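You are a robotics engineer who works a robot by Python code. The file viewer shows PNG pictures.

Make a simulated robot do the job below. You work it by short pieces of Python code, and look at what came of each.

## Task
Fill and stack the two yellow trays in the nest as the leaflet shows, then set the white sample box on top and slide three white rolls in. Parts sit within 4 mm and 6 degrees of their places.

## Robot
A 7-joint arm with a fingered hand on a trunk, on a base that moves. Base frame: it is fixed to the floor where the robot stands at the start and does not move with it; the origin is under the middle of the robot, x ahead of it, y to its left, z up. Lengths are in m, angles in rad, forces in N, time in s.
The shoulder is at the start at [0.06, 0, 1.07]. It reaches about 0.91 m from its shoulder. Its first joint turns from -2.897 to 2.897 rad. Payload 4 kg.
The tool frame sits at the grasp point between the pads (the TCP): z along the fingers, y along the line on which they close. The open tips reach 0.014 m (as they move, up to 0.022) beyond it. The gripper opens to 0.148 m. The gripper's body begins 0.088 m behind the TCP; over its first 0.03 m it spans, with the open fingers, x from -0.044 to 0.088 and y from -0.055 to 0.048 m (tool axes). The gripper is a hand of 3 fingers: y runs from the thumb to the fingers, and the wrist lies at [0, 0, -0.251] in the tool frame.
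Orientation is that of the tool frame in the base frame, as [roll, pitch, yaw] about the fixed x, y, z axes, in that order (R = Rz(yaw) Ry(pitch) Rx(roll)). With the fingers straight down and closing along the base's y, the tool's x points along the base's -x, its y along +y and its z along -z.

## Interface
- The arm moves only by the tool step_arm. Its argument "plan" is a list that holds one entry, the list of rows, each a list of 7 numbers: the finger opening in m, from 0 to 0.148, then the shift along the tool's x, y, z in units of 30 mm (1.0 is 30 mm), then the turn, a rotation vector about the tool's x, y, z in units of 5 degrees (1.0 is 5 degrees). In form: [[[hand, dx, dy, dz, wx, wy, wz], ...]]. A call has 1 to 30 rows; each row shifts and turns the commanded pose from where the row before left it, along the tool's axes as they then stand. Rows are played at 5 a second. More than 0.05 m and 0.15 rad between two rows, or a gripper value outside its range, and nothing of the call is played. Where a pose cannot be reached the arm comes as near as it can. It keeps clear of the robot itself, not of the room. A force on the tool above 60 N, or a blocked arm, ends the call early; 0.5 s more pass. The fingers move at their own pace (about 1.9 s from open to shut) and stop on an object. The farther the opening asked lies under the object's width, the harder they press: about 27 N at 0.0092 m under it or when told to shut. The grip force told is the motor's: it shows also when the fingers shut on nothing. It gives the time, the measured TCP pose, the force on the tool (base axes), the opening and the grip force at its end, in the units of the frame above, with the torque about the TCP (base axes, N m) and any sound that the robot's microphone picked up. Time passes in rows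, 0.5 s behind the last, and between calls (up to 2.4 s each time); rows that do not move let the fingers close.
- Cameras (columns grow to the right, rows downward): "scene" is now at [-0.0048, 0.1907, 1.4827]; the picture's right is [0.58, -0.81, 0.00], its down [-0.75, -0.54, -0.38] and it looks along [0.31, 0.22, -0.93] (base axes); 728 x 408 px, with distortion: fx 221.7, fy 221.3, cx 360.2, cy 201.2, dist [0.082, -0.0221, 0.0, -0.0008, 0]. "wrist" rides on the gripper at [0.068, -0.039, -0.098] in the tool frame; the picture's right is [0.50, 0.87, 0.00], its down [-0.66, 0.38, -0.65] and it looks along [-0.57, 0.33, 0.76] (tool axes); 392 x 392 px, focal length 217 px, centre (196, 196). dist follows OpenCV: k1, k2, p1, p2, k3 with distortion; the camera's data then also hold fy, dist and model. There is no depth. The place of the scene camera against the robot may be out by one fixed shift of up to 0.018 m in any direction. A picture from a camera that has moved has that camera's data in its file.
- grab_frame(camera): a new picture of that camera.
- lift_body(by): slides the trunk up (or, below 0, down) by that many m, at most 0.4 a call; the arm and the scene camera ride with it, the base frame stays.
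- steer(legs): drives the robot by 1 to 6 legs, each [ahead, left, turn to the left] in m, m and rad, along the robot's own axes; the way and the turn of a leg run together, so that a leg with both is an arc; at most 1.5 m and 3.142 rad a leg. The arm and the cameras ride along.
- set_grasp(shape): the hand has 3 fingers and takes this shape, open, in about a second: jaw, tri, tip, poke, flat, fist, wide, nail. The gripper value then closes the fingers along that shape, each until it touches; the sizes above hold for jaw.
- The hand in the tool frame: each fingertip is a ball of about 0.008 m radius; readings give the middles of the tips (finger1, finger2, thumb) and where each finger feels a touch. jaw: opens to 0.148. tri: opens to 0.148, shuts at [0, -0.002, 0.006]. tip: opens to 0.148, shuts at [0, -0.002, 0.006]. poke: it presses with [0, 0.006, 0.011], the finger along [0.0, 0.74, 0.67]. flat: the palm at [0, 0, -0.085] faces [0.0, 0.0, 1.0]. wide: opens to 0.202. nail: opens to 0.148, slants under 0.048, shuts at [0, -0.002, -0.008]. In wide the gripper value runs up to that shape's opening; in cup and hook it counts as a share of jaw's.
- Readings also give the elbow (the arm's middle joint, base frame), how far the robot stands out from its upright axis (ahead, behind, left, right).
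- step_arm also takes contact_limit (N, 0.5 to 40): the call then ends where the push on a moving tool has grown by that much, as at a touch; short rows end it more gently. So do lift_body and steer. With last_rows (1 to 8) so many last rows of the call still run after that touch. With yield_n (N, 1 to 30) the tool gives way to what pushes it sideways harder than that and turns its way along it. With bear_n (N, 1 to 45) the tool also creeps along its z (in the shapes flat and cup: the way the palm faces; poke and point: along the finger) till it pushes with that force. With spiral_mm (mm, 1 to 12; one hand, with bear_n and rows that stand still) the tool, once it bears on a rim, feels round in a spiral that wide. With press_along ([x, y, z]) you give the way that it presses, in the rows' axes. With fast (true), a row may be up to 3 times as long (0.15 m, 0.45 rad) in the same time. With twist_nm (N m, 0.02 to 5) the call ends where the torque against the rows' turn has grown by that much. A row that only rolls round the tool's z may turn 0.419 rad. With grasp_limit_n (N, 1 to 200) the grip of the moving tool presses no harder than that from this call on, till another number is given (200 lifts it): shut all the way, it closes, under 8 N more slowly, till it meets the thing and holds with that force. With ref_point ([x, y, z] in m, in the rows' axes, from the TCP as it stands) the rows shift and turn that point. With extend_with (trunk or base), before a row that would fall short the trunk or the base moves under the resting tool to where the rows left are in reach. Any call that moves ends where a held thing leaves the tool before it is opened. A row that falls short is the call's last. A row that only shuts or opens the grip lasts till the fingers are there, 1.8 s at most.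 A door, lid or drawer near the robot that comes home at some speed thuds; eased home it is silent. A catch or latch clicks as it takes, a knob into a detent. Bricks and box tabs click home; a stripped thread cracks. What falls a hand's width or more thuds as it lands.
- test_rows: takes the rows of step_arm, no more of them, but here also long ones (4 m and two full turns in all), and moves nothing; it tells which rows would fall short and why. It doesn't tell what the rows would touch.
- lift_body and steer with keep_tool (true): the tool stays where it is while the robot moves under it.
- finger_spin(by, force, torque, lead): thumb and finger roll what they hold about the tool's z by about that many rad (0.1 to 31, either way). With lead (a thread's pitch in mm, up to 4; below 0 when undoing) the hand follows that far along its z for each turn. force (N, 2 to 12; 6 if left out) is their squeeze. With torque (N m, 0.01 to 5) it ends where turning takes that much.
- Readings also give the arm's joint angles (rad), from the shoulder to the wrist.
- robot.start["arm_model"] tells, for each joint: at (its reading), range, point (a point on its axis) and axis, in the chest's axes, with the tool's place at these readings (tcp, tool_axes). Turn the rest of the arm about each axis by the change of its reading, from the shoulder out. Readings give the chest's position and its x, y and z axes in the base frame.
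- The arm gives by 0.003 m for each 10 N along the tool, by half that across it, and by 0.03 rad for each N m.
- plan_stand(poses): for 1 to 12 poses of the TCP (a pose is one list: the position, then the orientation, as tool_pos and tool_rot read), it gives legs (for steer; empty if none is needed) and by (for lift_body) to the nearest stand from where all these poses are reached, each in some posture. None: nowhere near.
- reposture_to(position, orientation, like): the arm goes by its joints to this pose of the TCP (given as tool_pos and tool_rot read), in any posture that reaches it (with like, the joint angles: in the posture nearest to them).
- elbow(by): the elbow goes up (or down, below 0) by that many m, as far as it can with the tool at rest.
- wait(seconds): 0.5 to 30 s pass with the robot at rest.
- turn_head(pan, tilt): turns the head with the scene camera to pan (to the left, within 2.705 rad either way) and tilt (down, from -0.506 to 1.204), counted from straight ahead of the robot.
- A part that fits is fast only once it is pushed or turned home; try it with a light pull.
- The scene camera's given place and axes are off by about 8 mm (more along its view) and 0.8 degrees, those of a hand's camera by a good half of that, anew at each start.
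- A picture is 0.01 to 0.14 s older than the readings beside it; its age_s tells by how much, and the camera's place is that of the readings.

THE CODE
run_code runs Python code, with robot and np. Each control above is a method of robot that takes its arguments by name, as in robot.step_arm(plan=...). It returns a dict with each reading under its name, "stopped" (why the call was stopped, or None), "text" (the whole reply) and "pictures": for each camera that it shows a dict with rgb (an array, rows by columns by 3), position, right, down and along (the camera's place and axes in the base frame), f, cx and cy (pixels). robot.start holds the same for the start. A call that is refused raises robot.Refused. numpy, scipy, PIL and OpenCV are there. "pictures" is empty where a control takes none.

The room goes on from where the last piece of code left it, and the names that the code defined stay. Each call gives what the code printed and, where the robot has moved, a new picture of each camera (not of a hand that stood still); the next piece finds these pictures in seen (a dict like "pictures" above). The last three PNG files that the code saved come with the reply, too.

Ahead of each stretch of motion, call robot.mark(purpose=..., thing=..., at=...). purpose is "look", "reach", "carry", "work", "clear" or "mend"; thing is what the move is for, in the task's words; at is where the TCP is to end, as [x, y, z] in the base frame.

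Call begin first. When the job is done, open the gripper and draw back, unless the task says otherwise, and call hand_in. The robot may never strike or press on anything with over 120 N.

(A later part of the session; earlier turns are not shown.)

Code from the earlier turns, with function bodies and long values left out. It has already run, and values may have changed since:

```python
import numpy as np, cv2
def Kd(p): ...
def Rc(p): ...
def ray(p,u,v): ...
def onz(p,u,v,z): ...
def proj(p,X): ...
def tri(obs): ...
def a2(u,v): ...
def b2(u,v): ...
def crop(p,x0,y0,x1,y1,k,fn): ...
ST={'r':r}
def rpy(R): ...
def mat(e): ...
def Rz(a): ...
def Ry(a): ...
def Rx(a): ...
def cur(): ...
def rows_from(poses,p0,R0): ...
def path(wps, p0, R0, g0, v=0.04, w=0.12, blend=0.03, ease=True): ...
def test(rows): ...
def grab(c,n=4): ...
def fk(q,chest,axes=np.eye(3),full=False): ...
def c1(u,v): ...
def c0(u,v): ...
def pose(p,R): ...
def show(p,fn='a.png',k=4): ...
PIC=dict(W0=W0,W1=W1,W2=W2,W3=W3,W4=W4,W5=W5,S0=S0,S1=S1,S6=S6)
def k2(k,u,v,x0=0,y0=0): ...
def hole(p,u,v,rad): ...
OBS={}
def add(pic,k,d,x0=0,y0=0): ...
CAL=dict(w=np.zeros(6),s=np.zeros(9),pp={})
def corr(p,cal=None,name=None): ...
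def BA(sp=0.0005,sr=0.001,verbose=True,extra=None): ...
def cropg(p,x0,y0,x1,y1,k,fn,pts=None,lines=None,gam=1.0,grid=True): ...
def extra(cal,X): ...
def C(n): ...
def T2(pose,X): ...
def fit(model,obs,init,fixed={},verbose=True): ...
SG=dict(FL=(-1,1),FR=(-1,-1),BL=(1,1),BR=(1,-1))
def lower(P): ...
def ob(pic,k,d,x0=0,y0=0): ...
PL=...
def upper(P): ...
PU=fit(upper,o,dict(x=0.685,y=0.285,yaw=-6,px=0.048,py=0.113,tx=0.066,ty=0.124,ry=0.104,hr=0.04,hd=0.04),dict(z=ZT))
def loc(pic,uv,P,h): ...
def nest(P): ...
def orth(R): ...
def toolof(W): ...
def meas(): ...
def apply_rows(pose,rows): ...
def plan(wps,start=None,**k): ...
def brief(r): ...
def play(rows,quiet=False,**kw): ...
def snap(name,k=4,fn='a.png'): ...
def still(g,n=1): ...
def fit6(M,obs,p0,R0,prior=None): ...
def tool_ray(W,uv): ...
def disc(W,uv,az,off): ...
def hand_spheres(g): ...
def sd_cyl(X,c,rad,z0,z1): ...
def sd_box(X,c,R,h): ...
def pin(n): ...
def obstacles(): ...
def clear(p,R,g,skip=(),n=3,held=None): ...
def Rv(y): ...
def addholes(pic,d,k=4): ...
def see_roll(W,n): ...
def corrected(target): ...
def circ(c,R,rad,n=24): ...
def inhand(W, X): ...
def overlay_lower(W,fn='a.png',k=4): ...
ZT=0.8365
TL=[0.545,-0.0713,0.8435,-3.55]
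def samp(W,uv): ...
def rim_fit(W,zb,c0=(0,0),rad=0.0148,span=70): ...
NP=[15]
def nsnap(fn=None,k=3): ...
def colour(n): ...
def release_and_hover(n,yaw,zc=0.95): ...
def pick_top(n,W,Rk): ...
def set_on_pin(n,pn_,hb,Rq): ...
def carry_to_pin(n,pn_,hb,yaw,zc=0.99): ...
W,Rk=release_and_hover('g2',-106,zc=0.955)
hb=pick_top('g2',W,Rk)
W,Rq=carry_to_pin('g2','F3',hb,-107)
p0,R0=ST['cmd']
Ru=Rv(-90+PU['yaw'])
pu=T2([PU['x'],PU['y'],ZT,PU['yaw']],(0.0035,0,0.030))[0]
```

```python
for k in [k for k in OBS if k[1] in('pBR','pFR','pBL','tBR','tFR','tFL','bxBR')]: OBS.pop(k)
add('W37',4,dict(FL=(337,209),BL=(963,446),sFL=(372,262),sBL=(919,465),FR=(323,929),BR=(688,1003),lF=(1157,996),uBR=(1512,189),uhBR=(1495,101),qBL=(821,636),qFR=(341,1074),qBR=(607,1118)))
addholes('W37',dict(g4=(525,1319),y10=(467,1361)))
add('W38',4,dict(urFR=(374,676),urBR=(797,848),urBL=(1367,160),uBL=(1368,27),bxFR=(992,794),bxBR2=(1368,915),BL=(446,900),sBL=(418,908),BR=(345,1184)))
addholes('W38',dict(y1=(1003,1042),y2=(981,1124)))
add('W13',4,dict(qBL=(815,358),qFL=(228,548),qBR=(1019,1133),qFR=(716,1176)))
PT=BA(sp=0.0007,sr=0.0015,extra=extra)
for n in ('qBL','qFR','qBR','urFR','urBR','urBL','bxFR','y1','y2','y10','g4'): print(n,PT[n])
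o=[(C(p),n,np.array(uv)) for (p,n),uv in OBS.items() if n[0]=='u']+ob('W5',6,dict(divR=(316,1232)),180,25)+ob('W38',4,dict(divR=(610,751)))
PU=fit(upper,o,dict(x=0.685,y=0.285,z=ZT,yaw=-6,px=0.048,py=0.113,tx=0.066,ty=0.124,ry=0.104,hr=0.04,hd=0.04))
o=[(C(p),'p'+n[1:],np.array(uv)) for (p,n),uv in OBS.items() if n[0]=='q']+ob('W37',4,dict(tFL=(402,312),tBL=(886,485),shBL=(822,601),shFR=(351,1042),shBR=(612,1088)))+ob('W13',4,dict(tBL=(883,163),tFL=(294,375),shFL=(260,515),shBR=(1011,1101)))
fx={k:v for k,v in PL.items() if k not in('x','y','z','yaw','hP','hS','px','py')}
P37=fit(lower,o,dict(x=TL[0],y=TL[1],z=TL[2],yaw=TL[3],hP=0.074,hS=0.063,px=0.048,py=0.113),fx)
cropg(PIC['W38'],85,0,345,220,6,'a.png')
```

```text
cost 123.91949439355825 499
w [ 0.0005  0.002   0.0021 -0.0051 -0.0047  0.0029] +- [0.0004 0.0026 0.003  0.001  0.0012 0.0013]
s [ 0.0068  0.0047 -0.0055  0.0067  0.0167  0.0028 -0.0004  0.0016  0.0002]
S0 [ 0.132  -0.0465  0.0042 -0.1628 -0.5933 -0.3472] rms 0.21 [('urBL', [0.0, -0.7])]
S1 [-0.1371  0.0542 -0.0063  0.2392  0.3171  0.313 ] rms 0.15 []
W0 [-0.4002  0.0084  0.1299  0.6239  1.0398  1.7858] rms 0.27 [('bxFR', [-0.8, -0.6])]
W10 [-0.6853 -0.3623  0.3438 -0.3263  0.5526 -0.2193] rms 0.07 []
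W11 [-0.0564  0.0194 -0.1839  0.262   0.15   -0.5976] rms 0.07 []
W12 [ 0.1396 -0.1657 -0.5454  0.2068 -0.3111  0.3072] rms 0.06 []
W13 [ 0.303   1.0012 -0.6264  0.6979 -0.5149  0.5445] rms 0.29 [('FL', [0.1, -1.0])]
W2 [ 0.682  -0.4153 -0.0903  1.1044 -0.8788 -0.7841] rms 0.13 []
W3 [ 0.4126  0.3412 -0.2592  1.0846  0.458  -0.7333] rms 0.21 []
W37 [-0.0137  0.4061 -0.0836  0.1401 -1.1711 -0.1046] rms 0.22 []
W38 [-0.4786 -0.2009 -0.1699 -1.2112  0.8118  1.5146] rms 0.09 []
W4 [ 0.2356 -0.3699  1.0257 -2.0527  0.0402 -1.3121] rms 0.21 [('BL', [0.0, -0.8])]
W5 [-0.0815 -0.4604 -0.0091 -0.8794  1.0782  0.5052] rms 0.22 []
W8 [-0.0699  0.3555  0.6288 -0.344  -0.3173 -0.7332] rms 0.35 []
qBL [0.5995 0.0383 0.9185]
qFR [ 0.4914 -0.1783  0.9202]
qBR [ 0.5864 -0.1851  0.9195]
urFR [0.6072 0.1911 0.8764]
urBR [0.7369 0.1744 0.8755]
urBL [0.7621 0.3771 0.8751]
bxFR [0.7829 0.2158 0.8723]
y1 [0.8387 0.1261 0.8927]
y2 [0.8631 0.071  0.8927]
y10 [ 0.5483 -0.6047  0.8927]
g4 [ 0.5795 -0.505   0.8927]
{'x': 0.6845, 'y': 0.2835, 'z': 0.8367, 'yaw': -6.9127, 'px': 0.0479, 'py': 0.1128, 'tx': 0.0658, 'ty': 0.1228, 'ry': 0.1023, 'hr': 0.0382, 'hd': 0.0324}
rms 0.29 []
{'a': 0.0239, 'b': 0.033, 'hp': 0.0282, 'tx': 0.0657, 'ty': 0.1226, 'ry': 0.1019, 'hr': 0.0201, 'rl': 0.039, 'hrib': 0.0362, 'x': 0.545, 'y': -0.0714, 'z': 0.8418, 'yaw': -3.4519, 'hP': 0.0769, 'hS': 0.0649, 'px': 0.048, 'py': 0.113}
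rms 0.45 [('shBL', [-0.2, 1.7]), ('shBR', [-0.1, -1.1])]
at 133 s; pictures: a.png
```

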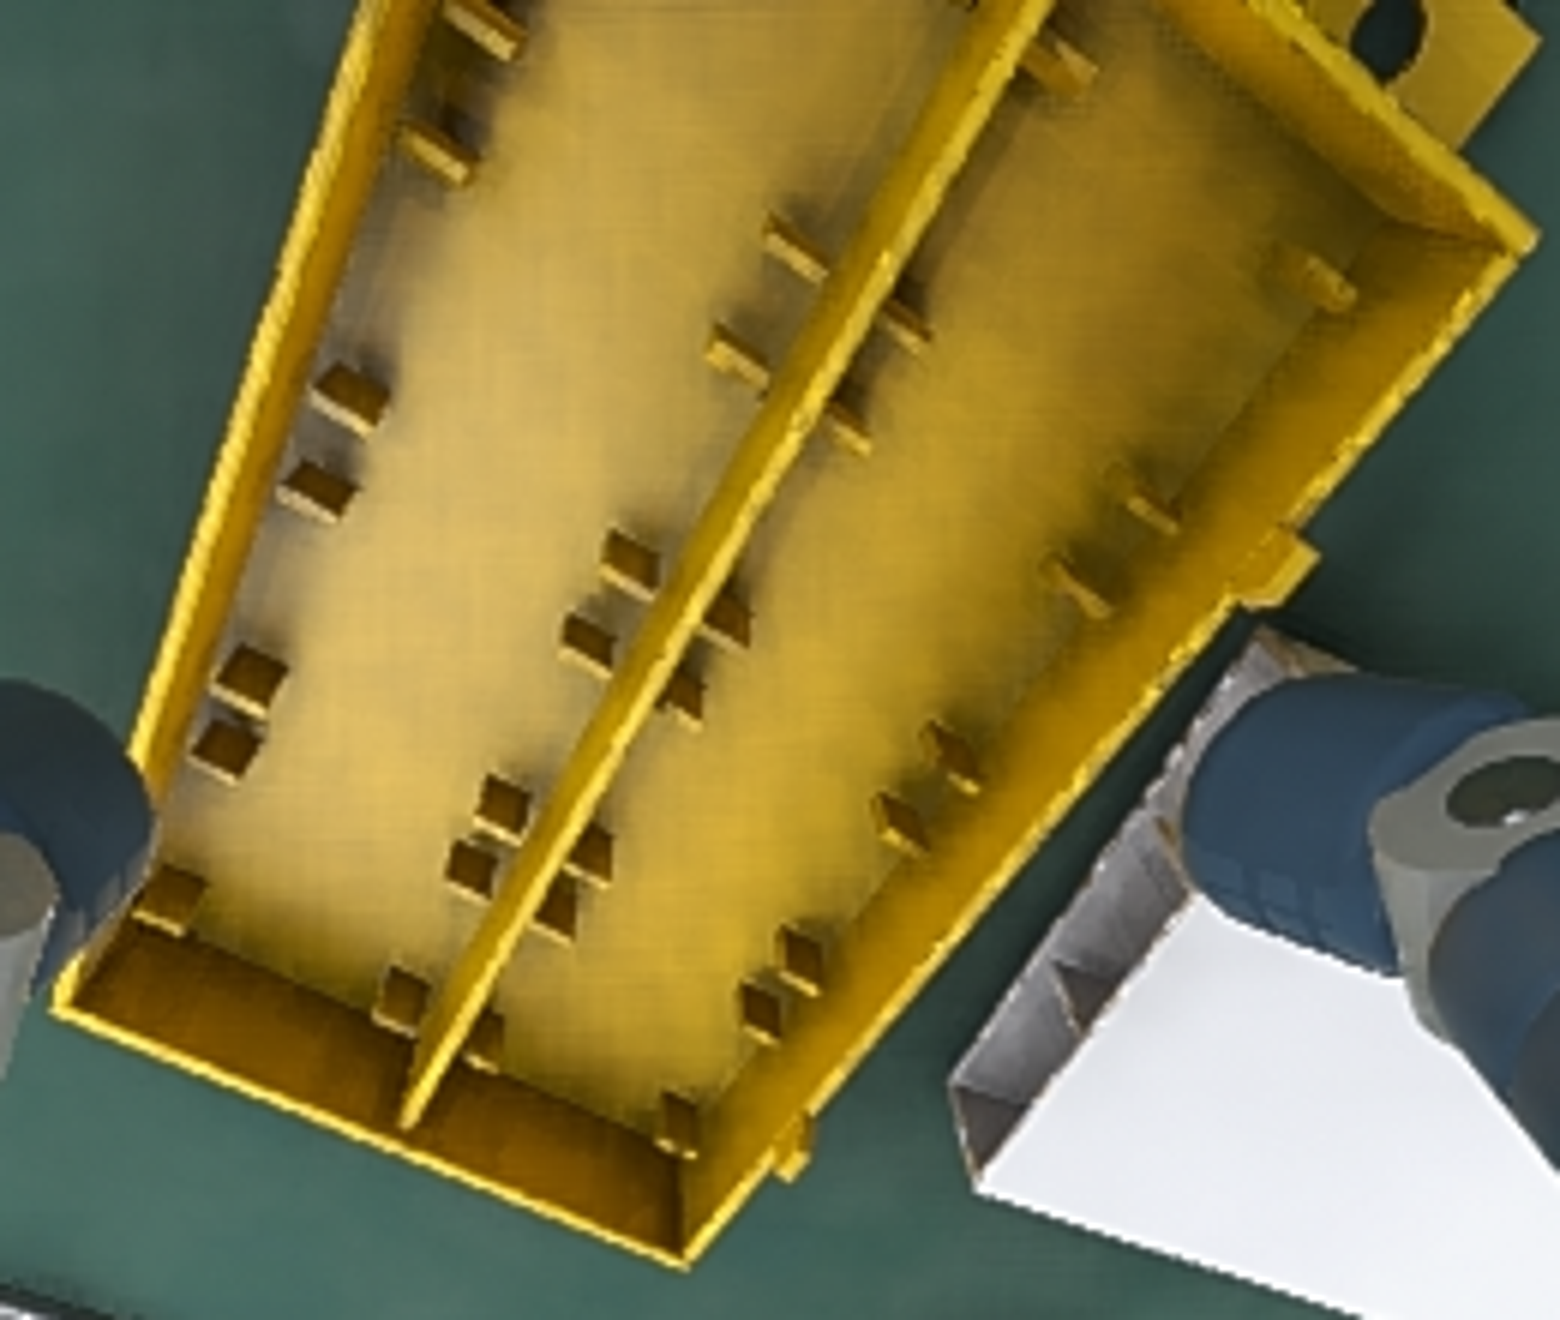

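```python
for nm,uv,h in [('tab top a',(313,392),.012),('tab top b',(372,433),.012),('tab foot',(391,396),.002),('tab2 top',(338,520),.012),('tab2 foot',(359,488),.002),('div tab top',(602,566),.012),('div tab foot',(618,531),.002),('div tab4 top',(561,645),.012),('t3',(262,718),.012),('t3 foot',(290,674),.002),('t5',(238,782),.012),('t6',(178,937),.012),('inner floor FR',(135,920),.002),('inner floor BR',(683,1150),.002),('inner floor BL',(1390,215),.002),('inner top FR',(76,1005),.0382),('inner top BL',(1507,243),.0382),('lug',(1319,553),.045),('lug',(1275,606),.045),('lug',(795,1180),.045),('lug',(809,1158),.045)]:
    print(nm,loc('W38',k2(6,*uv,85,0),PU,h))
Ru=Rv(-90+PU['yaw'])
pu=T2([PU['x'],PU['y'],PU['z'],PU['yaw']],(0.0037,0,0.029))[0]
t=corrected(pu-CAL['pp']['W38'][:3]);print(pu,t)
r=play(plan([(t+[0,0,0.045],Ru,0.035),(t,Ru,0.026)],v=0.015)+still(0.026,1))
W=nsnap('b.png',4)
```

```text
tab top a [-0.0609  0.0064  0.012 ]
tab top b [-0.0514  0.0057  0.012 ]
tab foot [-0.0515  0.009   0.002 ]
tab2 top [-0.0517 -0.0083  0.012 ]
tab2 foot [-0.0512 -0.0056  0.002 ]
div tab top [-0.0128  0.0061  0.012 ]
div tab foot [-0.0121  0.0093  0.002 ]
div tab4 top [-0.013  -0.0082  0.012 ]
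t3 [-0.0521 -0.0446  0.012 ]
t3 foot [-0.0511 -0.0397  0.002 ]
t5 [-0.0522 -0.058   0.012 ]
t6 [-0.0527 -0.0946  0.012 ]
inner floor FR [-0.0621 -0.1024  0.002 ]
inner floor BR [ 0.0633 -0.1     0.002 ]
inner floor BL [0.0636 0.1002 0.002 ]
inner top FR [-0.0625 -0.098   0.0382]
inner top BL [0.0626 0.1002 0.0382]
lug [0.0666 0.0643 0.045 ]
lug [0.0667 0.0564 0.045 ]
lug [ 0.0674 -0.0645  0.045 ]
lug [ 0.0666 -0.0586  0.045 ]
[0.6881 0.283  0.8657] [0.6892 0.2828 0.8646]
t 135.4 stop None | pos [0.6893 0.2838 0.8663] err mm [0.1 1.  1.7] mrad [-1. -2. -3.] rd [-1.1 -2.2 -0.4] F [-0.5, -0.4, 0.7] T [-0.01, -0.02, 0.0] w 0.0266 gf 0.0 q [-1.079, 1.281, -1.274, 1.225, 1.19, 1.401, 0.051]
  > fingertips: [[0.0133, 0.0073, 0.0045], [-0.0136, 0.0079, 0.0036], [0.001, -0.0186, 0.0055]]
at 135 s; pictures: scene, wrist, b.png
```

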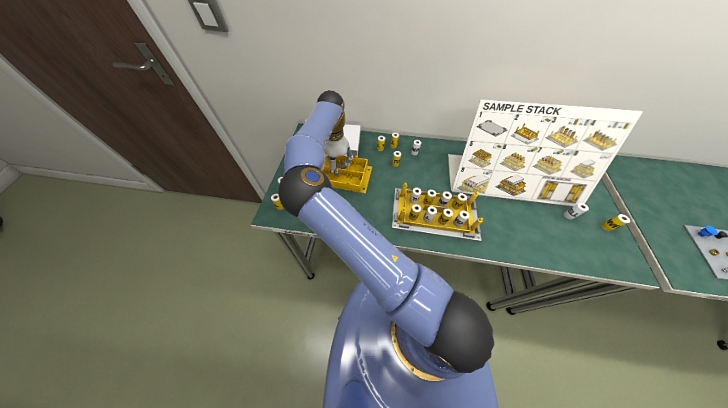

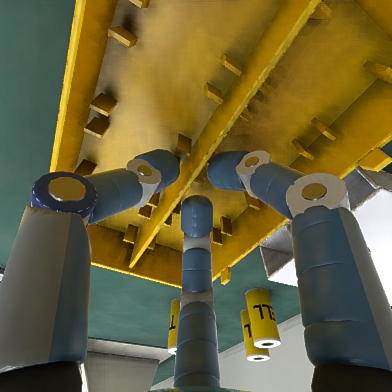

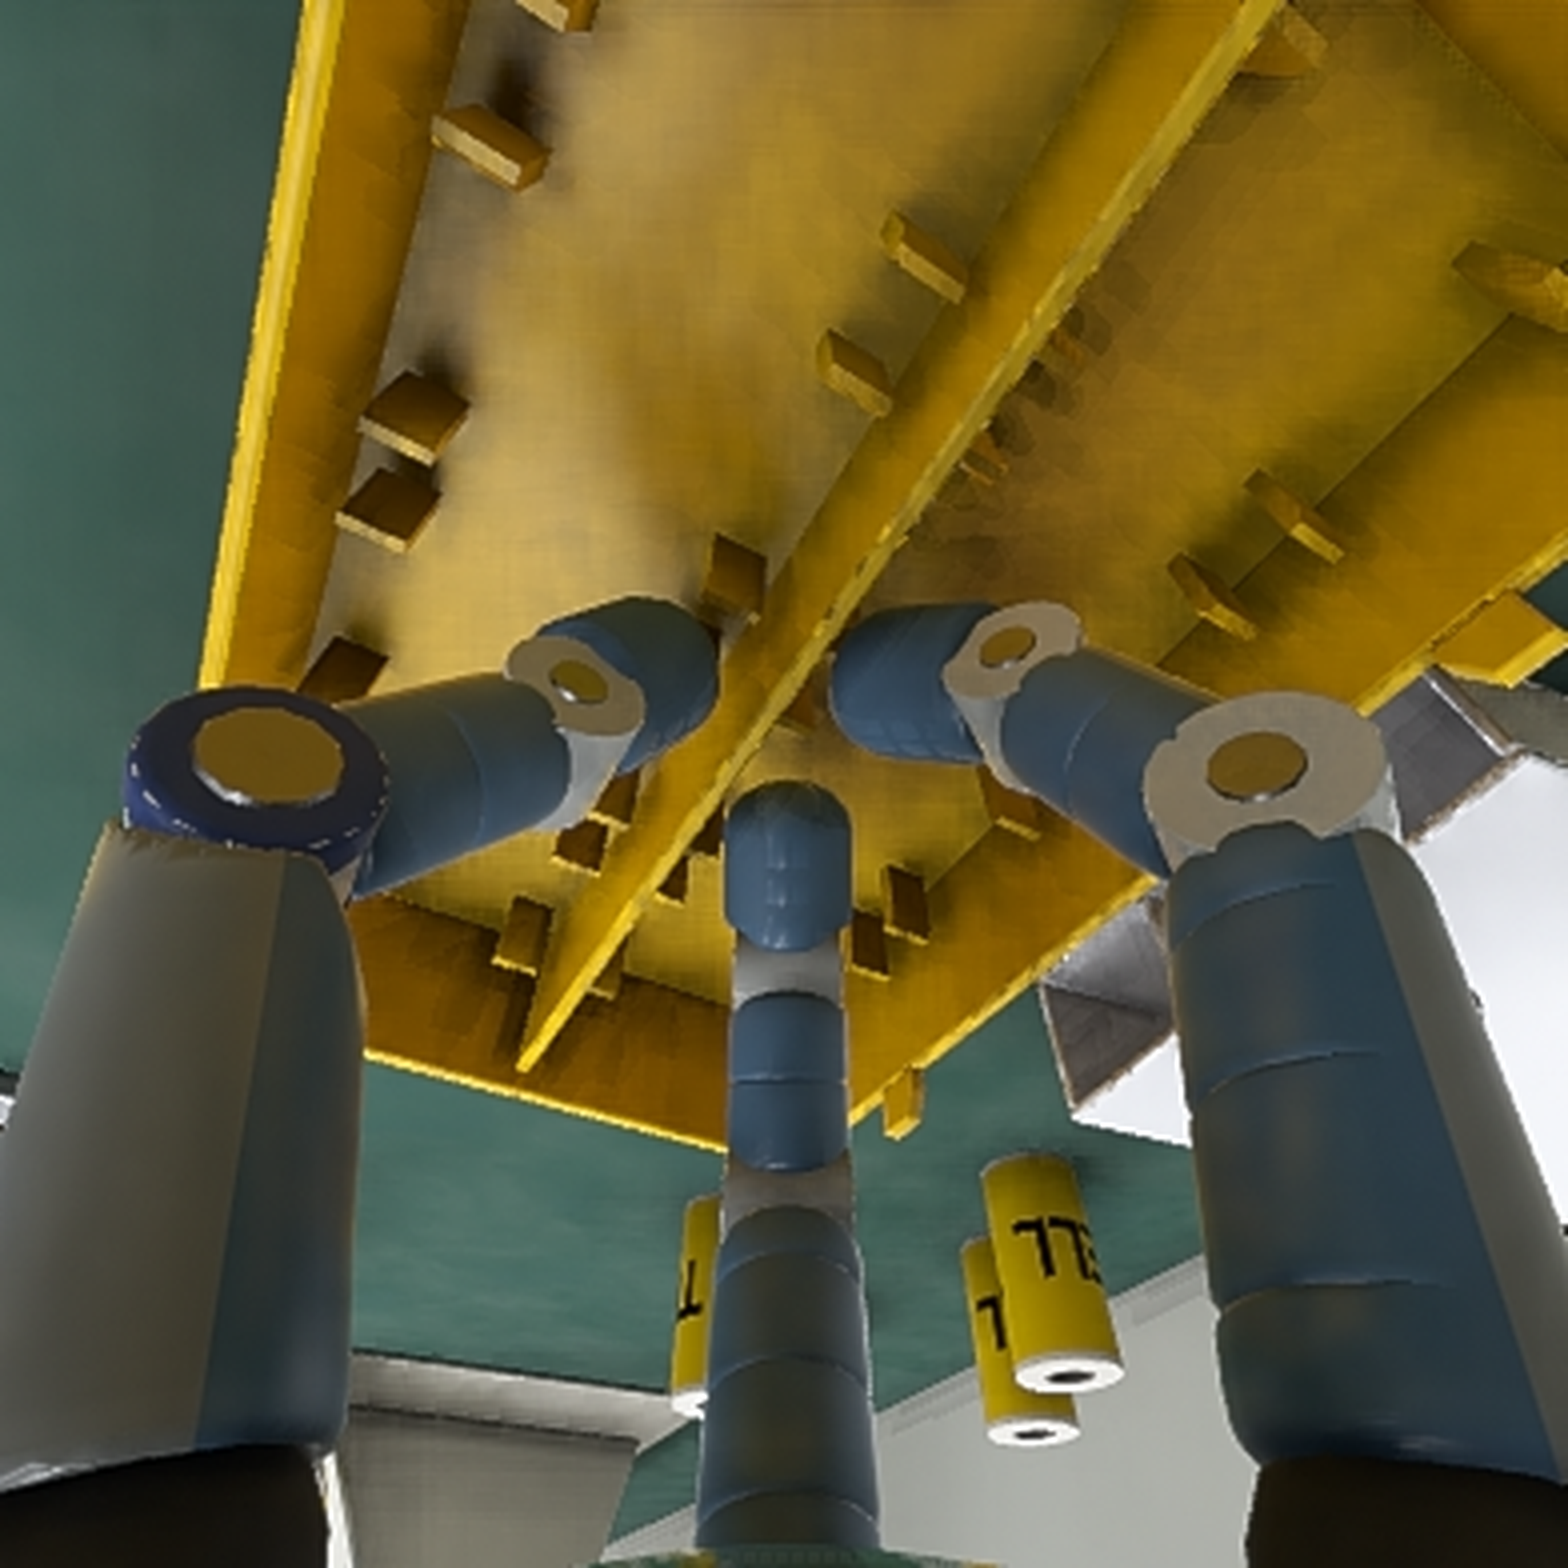

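```python
Wpre=W;npre='W%d'%NP[0]
r=play(still(0.0,2),grasp_limit_n=200)
robot.mark(purpose="carry",thing="upper yellow tray",at=[0.549,-0.072,0.936])
r=play(plan([(t+[-0.004,0,0.04],Ru,0.0),(t+[-0.03,-0.01,0.10],Ru,0.0)],v=0.022))
W=nsnap('a.png',4)
```

```text
t 137.7 stop None | pos [0.6895 0.2827 0.8659] err mm [ 0.2 -0.1  1.2] mrad [-1. -2. -1.] rd [-1.8 -1.3 -0.1] F [0.1, 0.9, 0.0] T [0.0, -0.01, -0.03] w 0.0057 gf 27.0 q [-1.079, 1.281, -1.274, 1.227, 1.192, 1.4, 0.051]
  > mean force: [-0.1, -0.15, -0.07]
  > fingertips: [[0.005, 0.002, 0.0053], [-0.0049, 0.0021, 0.0035], [-0.0001, -0.0114, 0.0036]]
  > touch: [-, -, [-0.0007, -0.0066, 0.0032]]
t 139.8 stop None | pos [0.6582 0.2723 0.9673] err mm [-1.  -0.5  2.7] mrad [-1. -2. -2.] rd [-0.8 -2.  -1.3] F [0.4, -0.1, -2.4] T [-0.01, -0.02, -0.03] w 0.0057 gf 27.0 q [-1.175, 1.119, -1.401, 1.312, 1.091, 1.532, 0.031]
  > fingertips: [[0.005, 0.002, 0.0053], [-0.0049, 0.0021, 0.0035], [0.0002, -0.0103, 0.0044]]
  > touch: [-, -, [0.0002, -0.0059, 0.0036]]
at 140 s; pictures: scene, wrist, a.png
```

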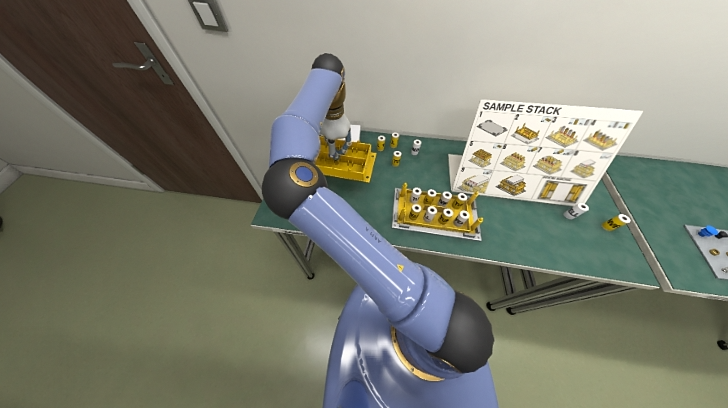

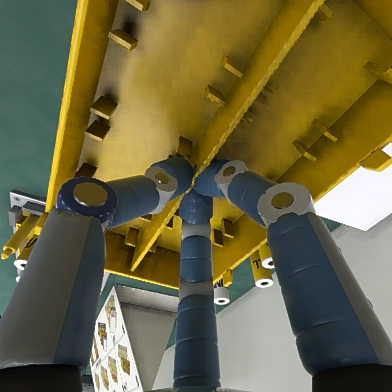

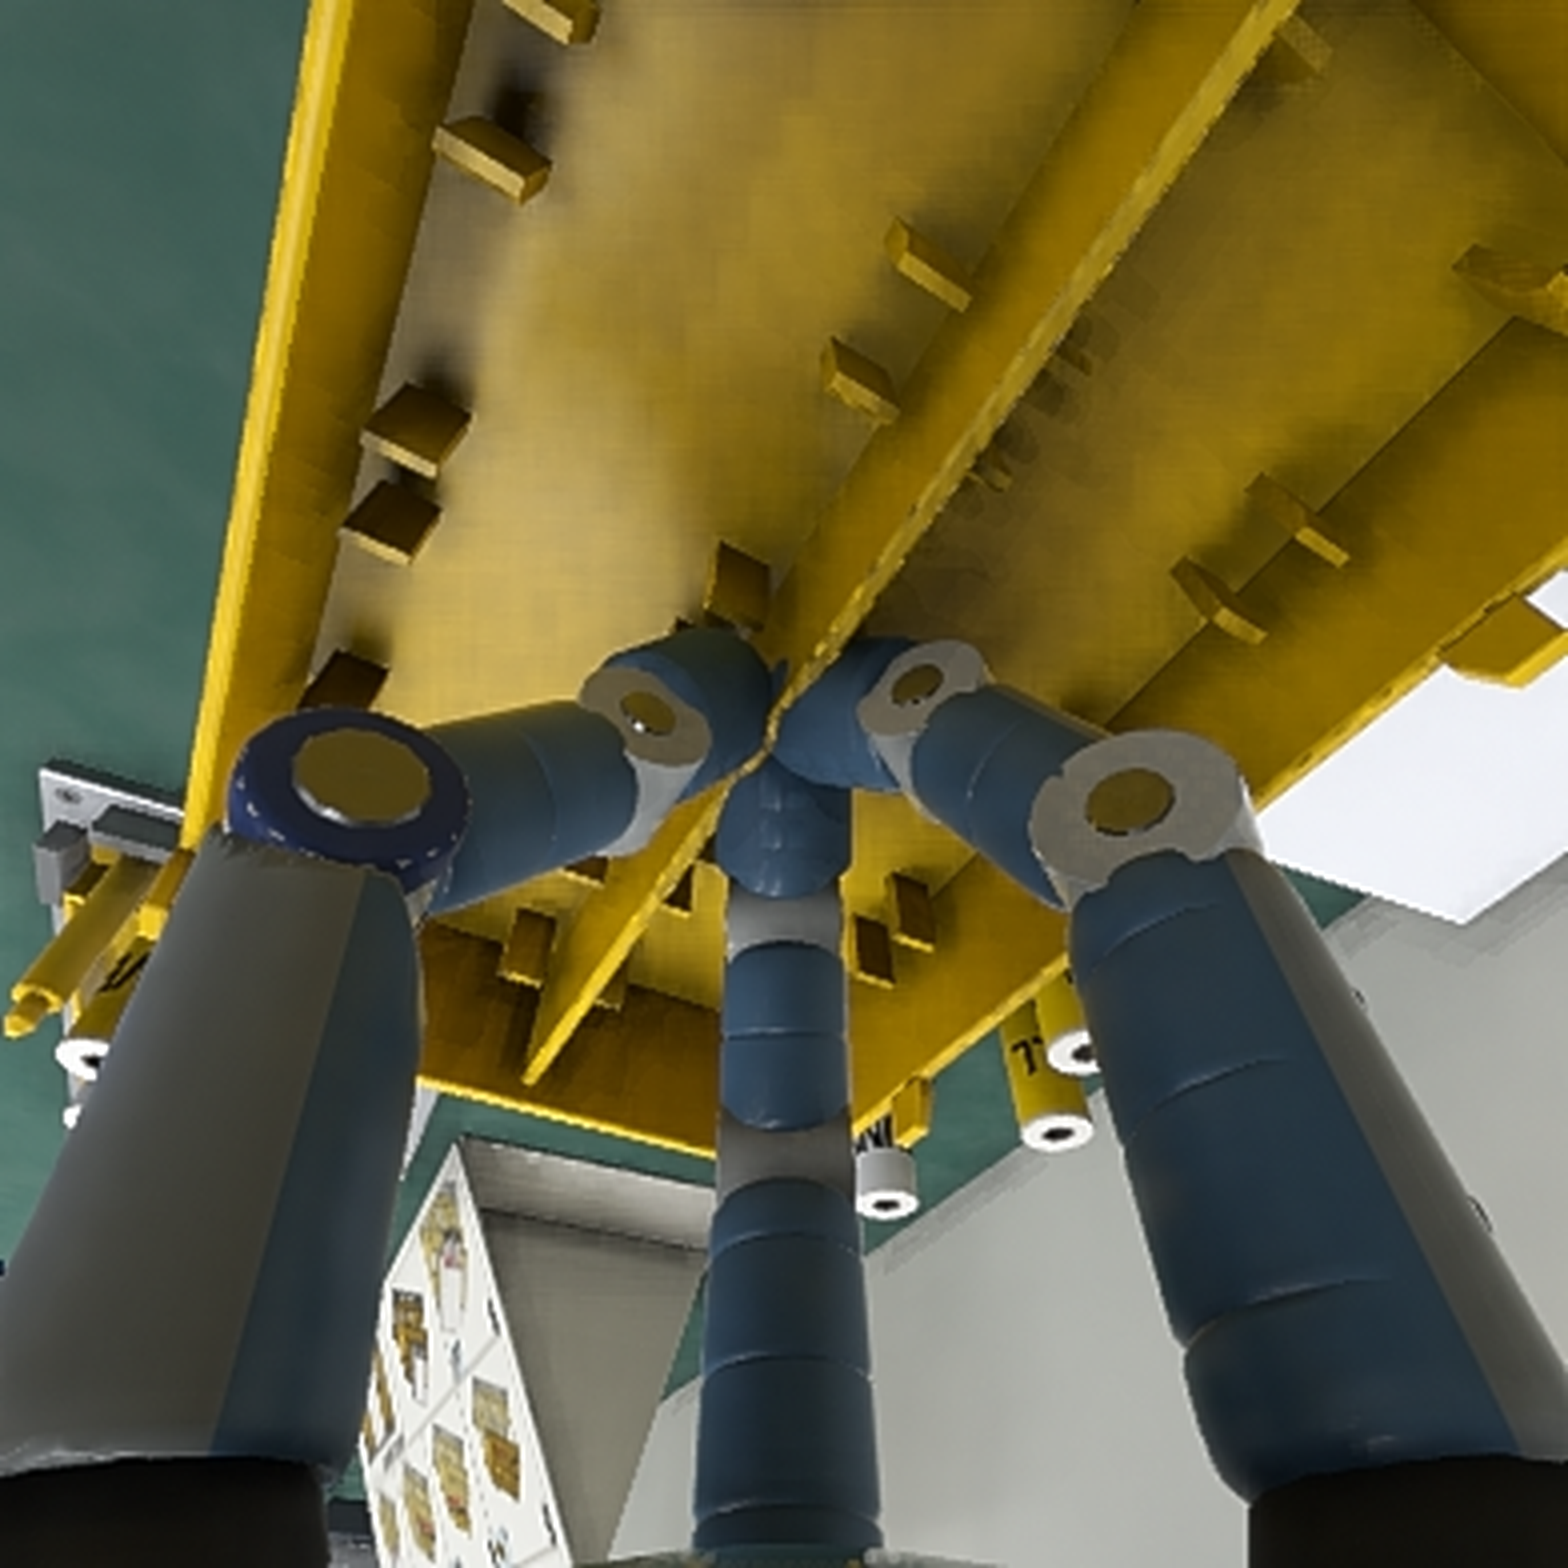

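```python
feat={'a':((517,186),.0145),'b':((430,460),.0145),'c':((402,550),.0145),'d':((360,424),.0145),'e':((959,301),.0145),'f':((880,414),.0145),'g':((1338,558),.0145),'h':((1250,636),.0145),'i':((522,1071),.0324),'j':((898,1136),.045),'k':((1508,682),.045),'l':((925,940),.0145),'m':((527,972),.0145),'n':((416,372),.002),'o':((718,535),.002),'p':((1183,553),.002),'q':((340,635),.002)}
def gray(W):
    g=cv2.cvtColor(W['rgb'],cv2.COLOR_RGB2GRAY).astype(np.float32);g=cv2.resize(g,None,fx=4,fy=4,interpolation=cv2.INTER_CUBIC);return g
def track(Wa,Wb,uv4,h=22,s=24):
    A,B=gray(Wa),gray(Wb);u,v=uv4
    res=cv2.matchTemplate(B[max(0,v-h-s):v+h+s+1,u-h-s:u+h+s+1],A[v-h:v+h+1,u-h:u+h+1],cv2.TM_CCOEFF_NORMED)
    _,m,_,l=cv2.minMaxLoc(res);return (u+l[0]-s,v+l[1]-s),m
PUp=np.array([PU['x'],PU['y'],PU['z']]);RU=Rz(PU['yaw'])
MU={};oo=[]
for n,(uv,h) in feat.items():
    MU[n]=RU.T@(onz(corr(Wpre),*k2(4,*uv),PU['z']+h)-PUp)
    u2,m=track(Wpre,W,uv);print(n,MU[n],np.array(u2)-uv,round(m,2))
    if m>0.8: oo.append((corr(W),n,np.array(k2(4,*u2))))
p,R=toolof(W);ppre,Rpre=toolof(Wpre)
pT,RT=fit6(MU,oo,p+R@Rpre.T@(PUp-ppre),R@Rpre.T@RU)
hp,hR=R.T@(pT-p),R.T@RT
print('tray',pT,np.degrees(rpy(RT)),'in hand',hp)
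TU=[0.545,-0.0714,0.9068,-3.5]
Rp=Rz(TU[3])@hR.T;pp=np.array(TU[:3])-Rp@hp;print(pp,np.degrees(rpy(Rp)))
```

```text
a [-0.0512  0.0412  0.0145] [ 3 11] 0.94
b [-0.0517  0.007   0.0145] [ 2 13] 0.95
c [-0.0518 -0.0075  0.0145] [ 3 13] 0.97
d [-0.0605  0.0072  0.0145] [ 2 13] 0.95
e [-0.0031  0.0557  0.0145] [5 8] 0.96
f [-0.0041  0.0406  0.0145] [5 8] 0.9
g [0.0627 0.056  0.0145] [6 4] 0.93
h [0.0621 0.0411 0.0145] [6 4] 0.9
i [-0.0001 -0.0991  0.0324] [ 6 13] 0.98
j [ 0.0668 -0.0639  0.045 ] [10  8] 0.87
k [0.0669 0.0584 0.045 ] [24 21] 0.02
l [ 0.0617 -0.0416  0.0145] [7 7] 0.85
m [-0.0056 -0.092   0.0145] [ 4 12] 0.95
n [-0.0585  0.0114  0.002 ] [ 1 12] 0.98
o [-0.0125  0.0106  0.002 ] [4 8] 0.96
p [0.0516 0.0435 0.002 ] [4 4] 0.97
q [-0.0592 -0.0362  0.002 ] [ 1 14] 0.98
rms 0.11 d [ 0.9 -0.4  1.5 -8.   9.7  5.5]
tray [0.6543 0.2715 0.9392] [-0.5565  0.5204 -6.5424] in hand [-0.0012 -0.0039  0.0282]
[ 0.5486 -0.0707  0.935 ] [179.3839  -0.4931  86.001 ]
at 140 s; pictures: none, as the robot has not moved
```

```python
r=play(plan([((0.60,0.17,0.975),None,0.0),((pp[0],pp[1]+0.02,0.972),Rp,0.0),(pp+[0,0,0.021],Rp,0.0)],v=0.03))
Wh=nsnap('a.png',3)
S=grab('scene');PIC['S10']=S
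cropg(S,370,150,510,260,10,'b.png',pts=proj(corr(S),T2(TU,[(sx*0.048,sy*0.113,0.012) for sx,sy in SG.values()])))
oo=[]
for n,(uv,h) in feat.items():
    u2,m=track(Wpre,Wh,uv)
    if m>0.8: oo.append((corr(Wh),n,np.array(k2(4,*u2))))
p,R=toolof(Wh);pT,RT=fit6(MU,oo,p+R@hp,R@hR);print(len(oo),pT,np.degrees(rpy(RT)))
```

```text
t 143.1 stop None | pos [ 0.5473 -0.0711  0.9579] err mm [-1.3 -0.5  1.9] mrad [-2. -5.  4.] rd [-1.3 -2.5 -0.3] F [-0.1, 0.7, -2.7] T [-0.02, 0.01, 0.0] w 0.0057 gf 27.0 q [-0.929, 0.81, -1.546, 2.089, 0.906, 1.203, -0.96]
  > fingertips: [[0.005, 0.002, 0.0053], [-0.0049, 0.0021, 0.0035], [0.0002, -0.0103, 0.0044]]
  > touch: [-, -, [-0.0006, -0.006, 0.0045]]
rms 0.28 d [-0.  -0.1  0.1 -0.1  6.3  1.6]
15 [ 0.5438 -0.072   0.9297] [-0.1014  0.0434 -3.1827]
at 143 s; pictures: scene, wrist, a.png, b.png
```

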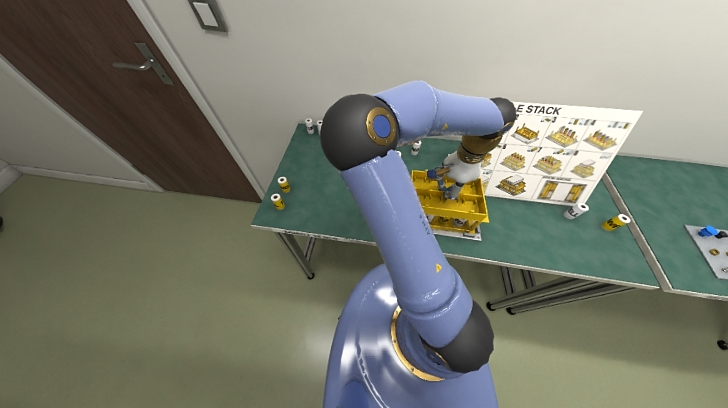

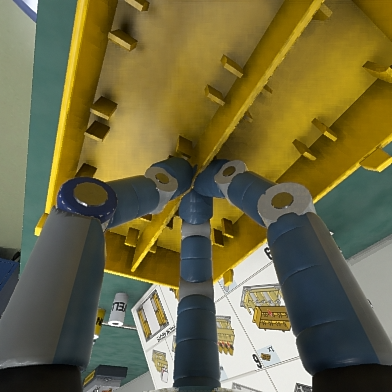

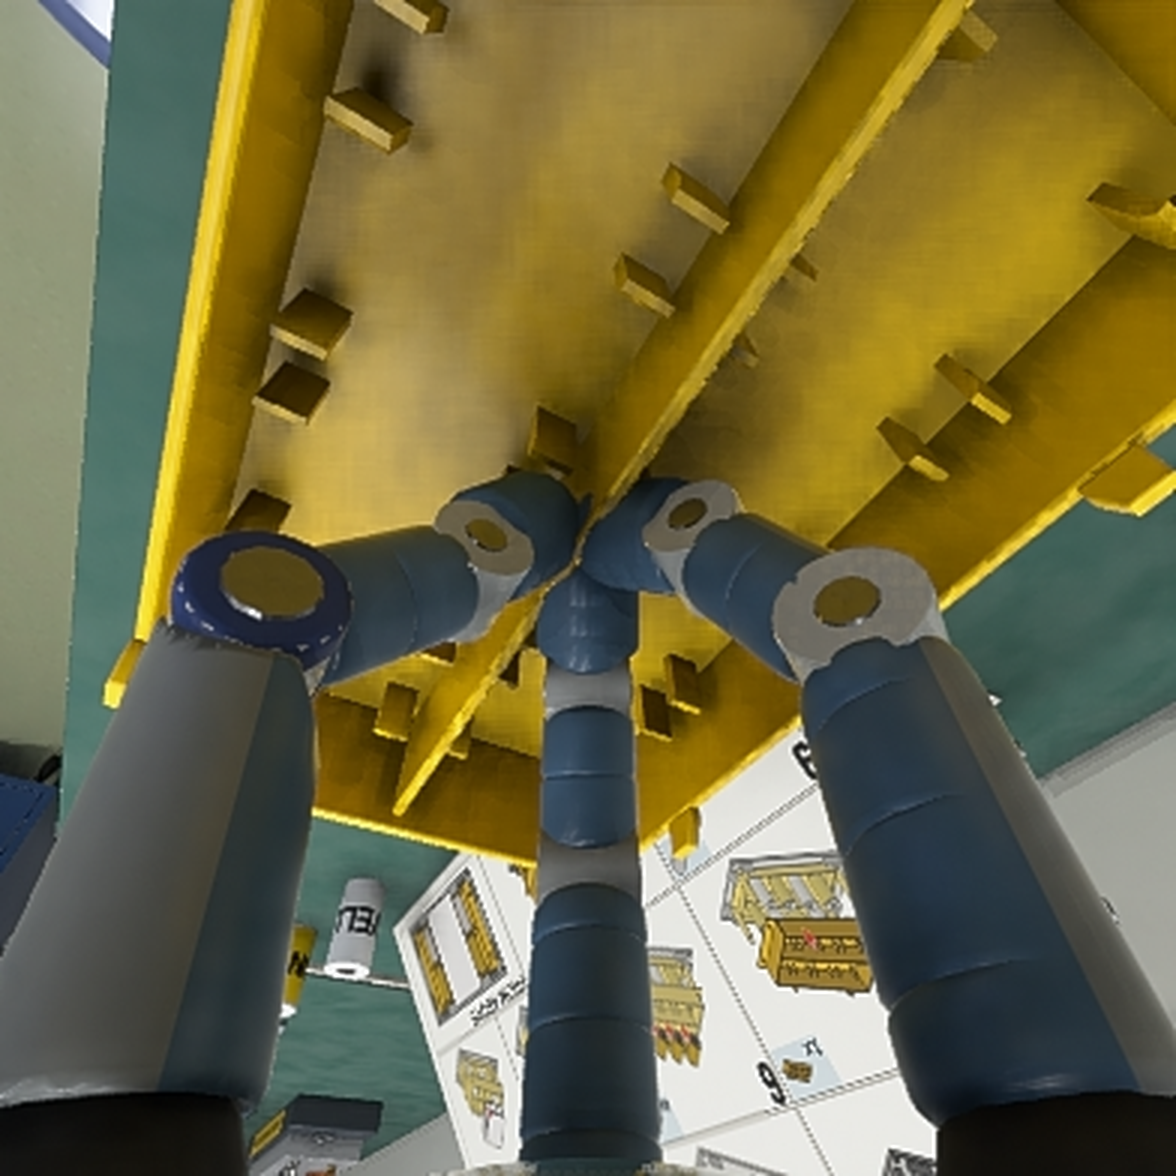

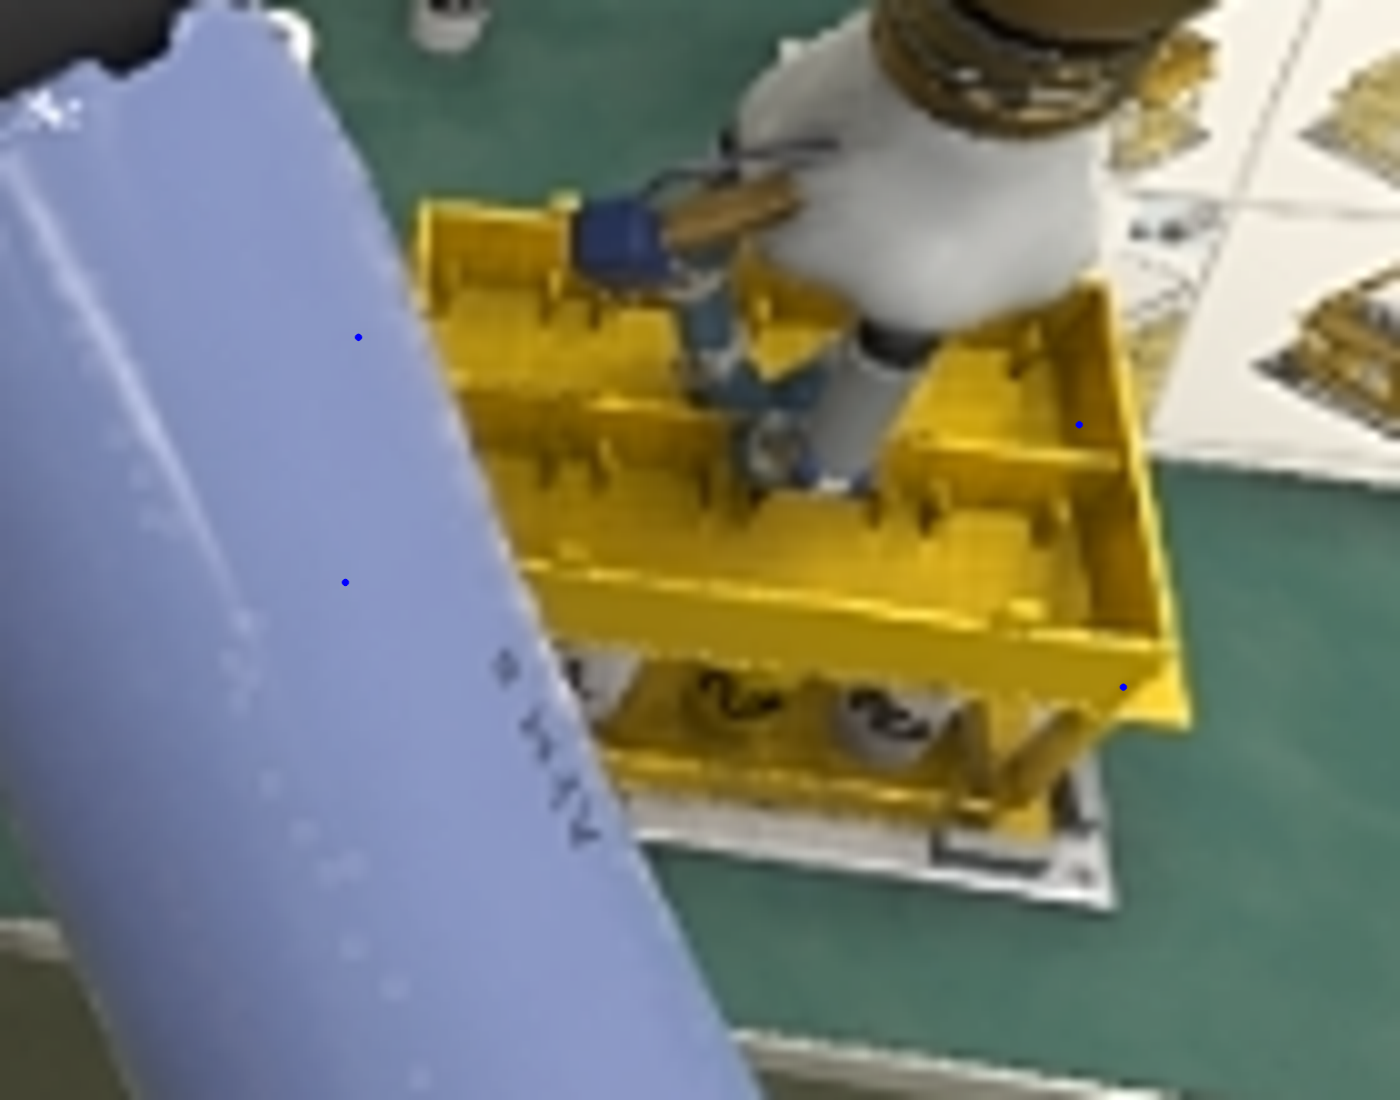

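```python
d=np.array(TU[:3])-pT;pc,Rcm=ST['cmd'];Rn_=Rz(-0.25)@Rcm
t=pc+[d[0]*0.8,d[1]*0.8,0]
r=play(plan([(t+[0,0,-0.007],Rn_,0.0),(t+[0,0,d[2]-0.002],Rn_,0.0)],v=0.0035,blend=0.002,ease=False),contact_limit=4)
Wh=nsnap('a.png',3)
oo=[]
for n,(uv,h) in feat.items():
    u2,m=track(Wpre,Wh,uv)
    if m>0.8: oo.append((corr(Wh),n,np.array(k2(4,*u2))))
p,R=toolof(Wh);pT,RT=fit6(MU,oo,p+R@hp,R@hR);print(len(oo),pT,np.degrees(rpy(RT)))
S=grab('scene');cropg(S,370,150,510,260,10,'b.png')
```

```text
t 145.3 stop stopped in row 8: the force on the tool changed by as much as was asked; the commanded pose now lies on the row's line, as far along as the tool got | pos [ 0.5492 -0.0715  0.9365] err mm [-0.4 -1.3  5.4] mrad [-4. -6. -1.] rd [-2.5 -0.4 -0.2] F [-1.2, -0.4, -1.2] T [-0.01, -0.03, 0.04] w 0.0061 gf 26.9 q [-0.902, 0.827, -1.485, 2.11, 0.948, 1.154, -0.97]
  > fingertips: [[0.005, 0.002, 0.0053], [-0.0049, 0.0021, 0.0035], [0.0002, -0.0103, 0.0044]]
  > touch: [-, -, [-0.0001, -0.0057, 0.0046]]
  > stopped in row 8: the force on the tool changed by as much as was asked; the commanded pose now lies on the row's line, as far along as the tool got
rms 0.27 d [-0.1  0.   0.2  3.4  6.2  4.8]
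15 [ 0.5457 -0.0723  0.9084] [-0.0217  0.0388 -3.5527]
at 145 s; pictures: scene, wrist, a.png, b.png
```

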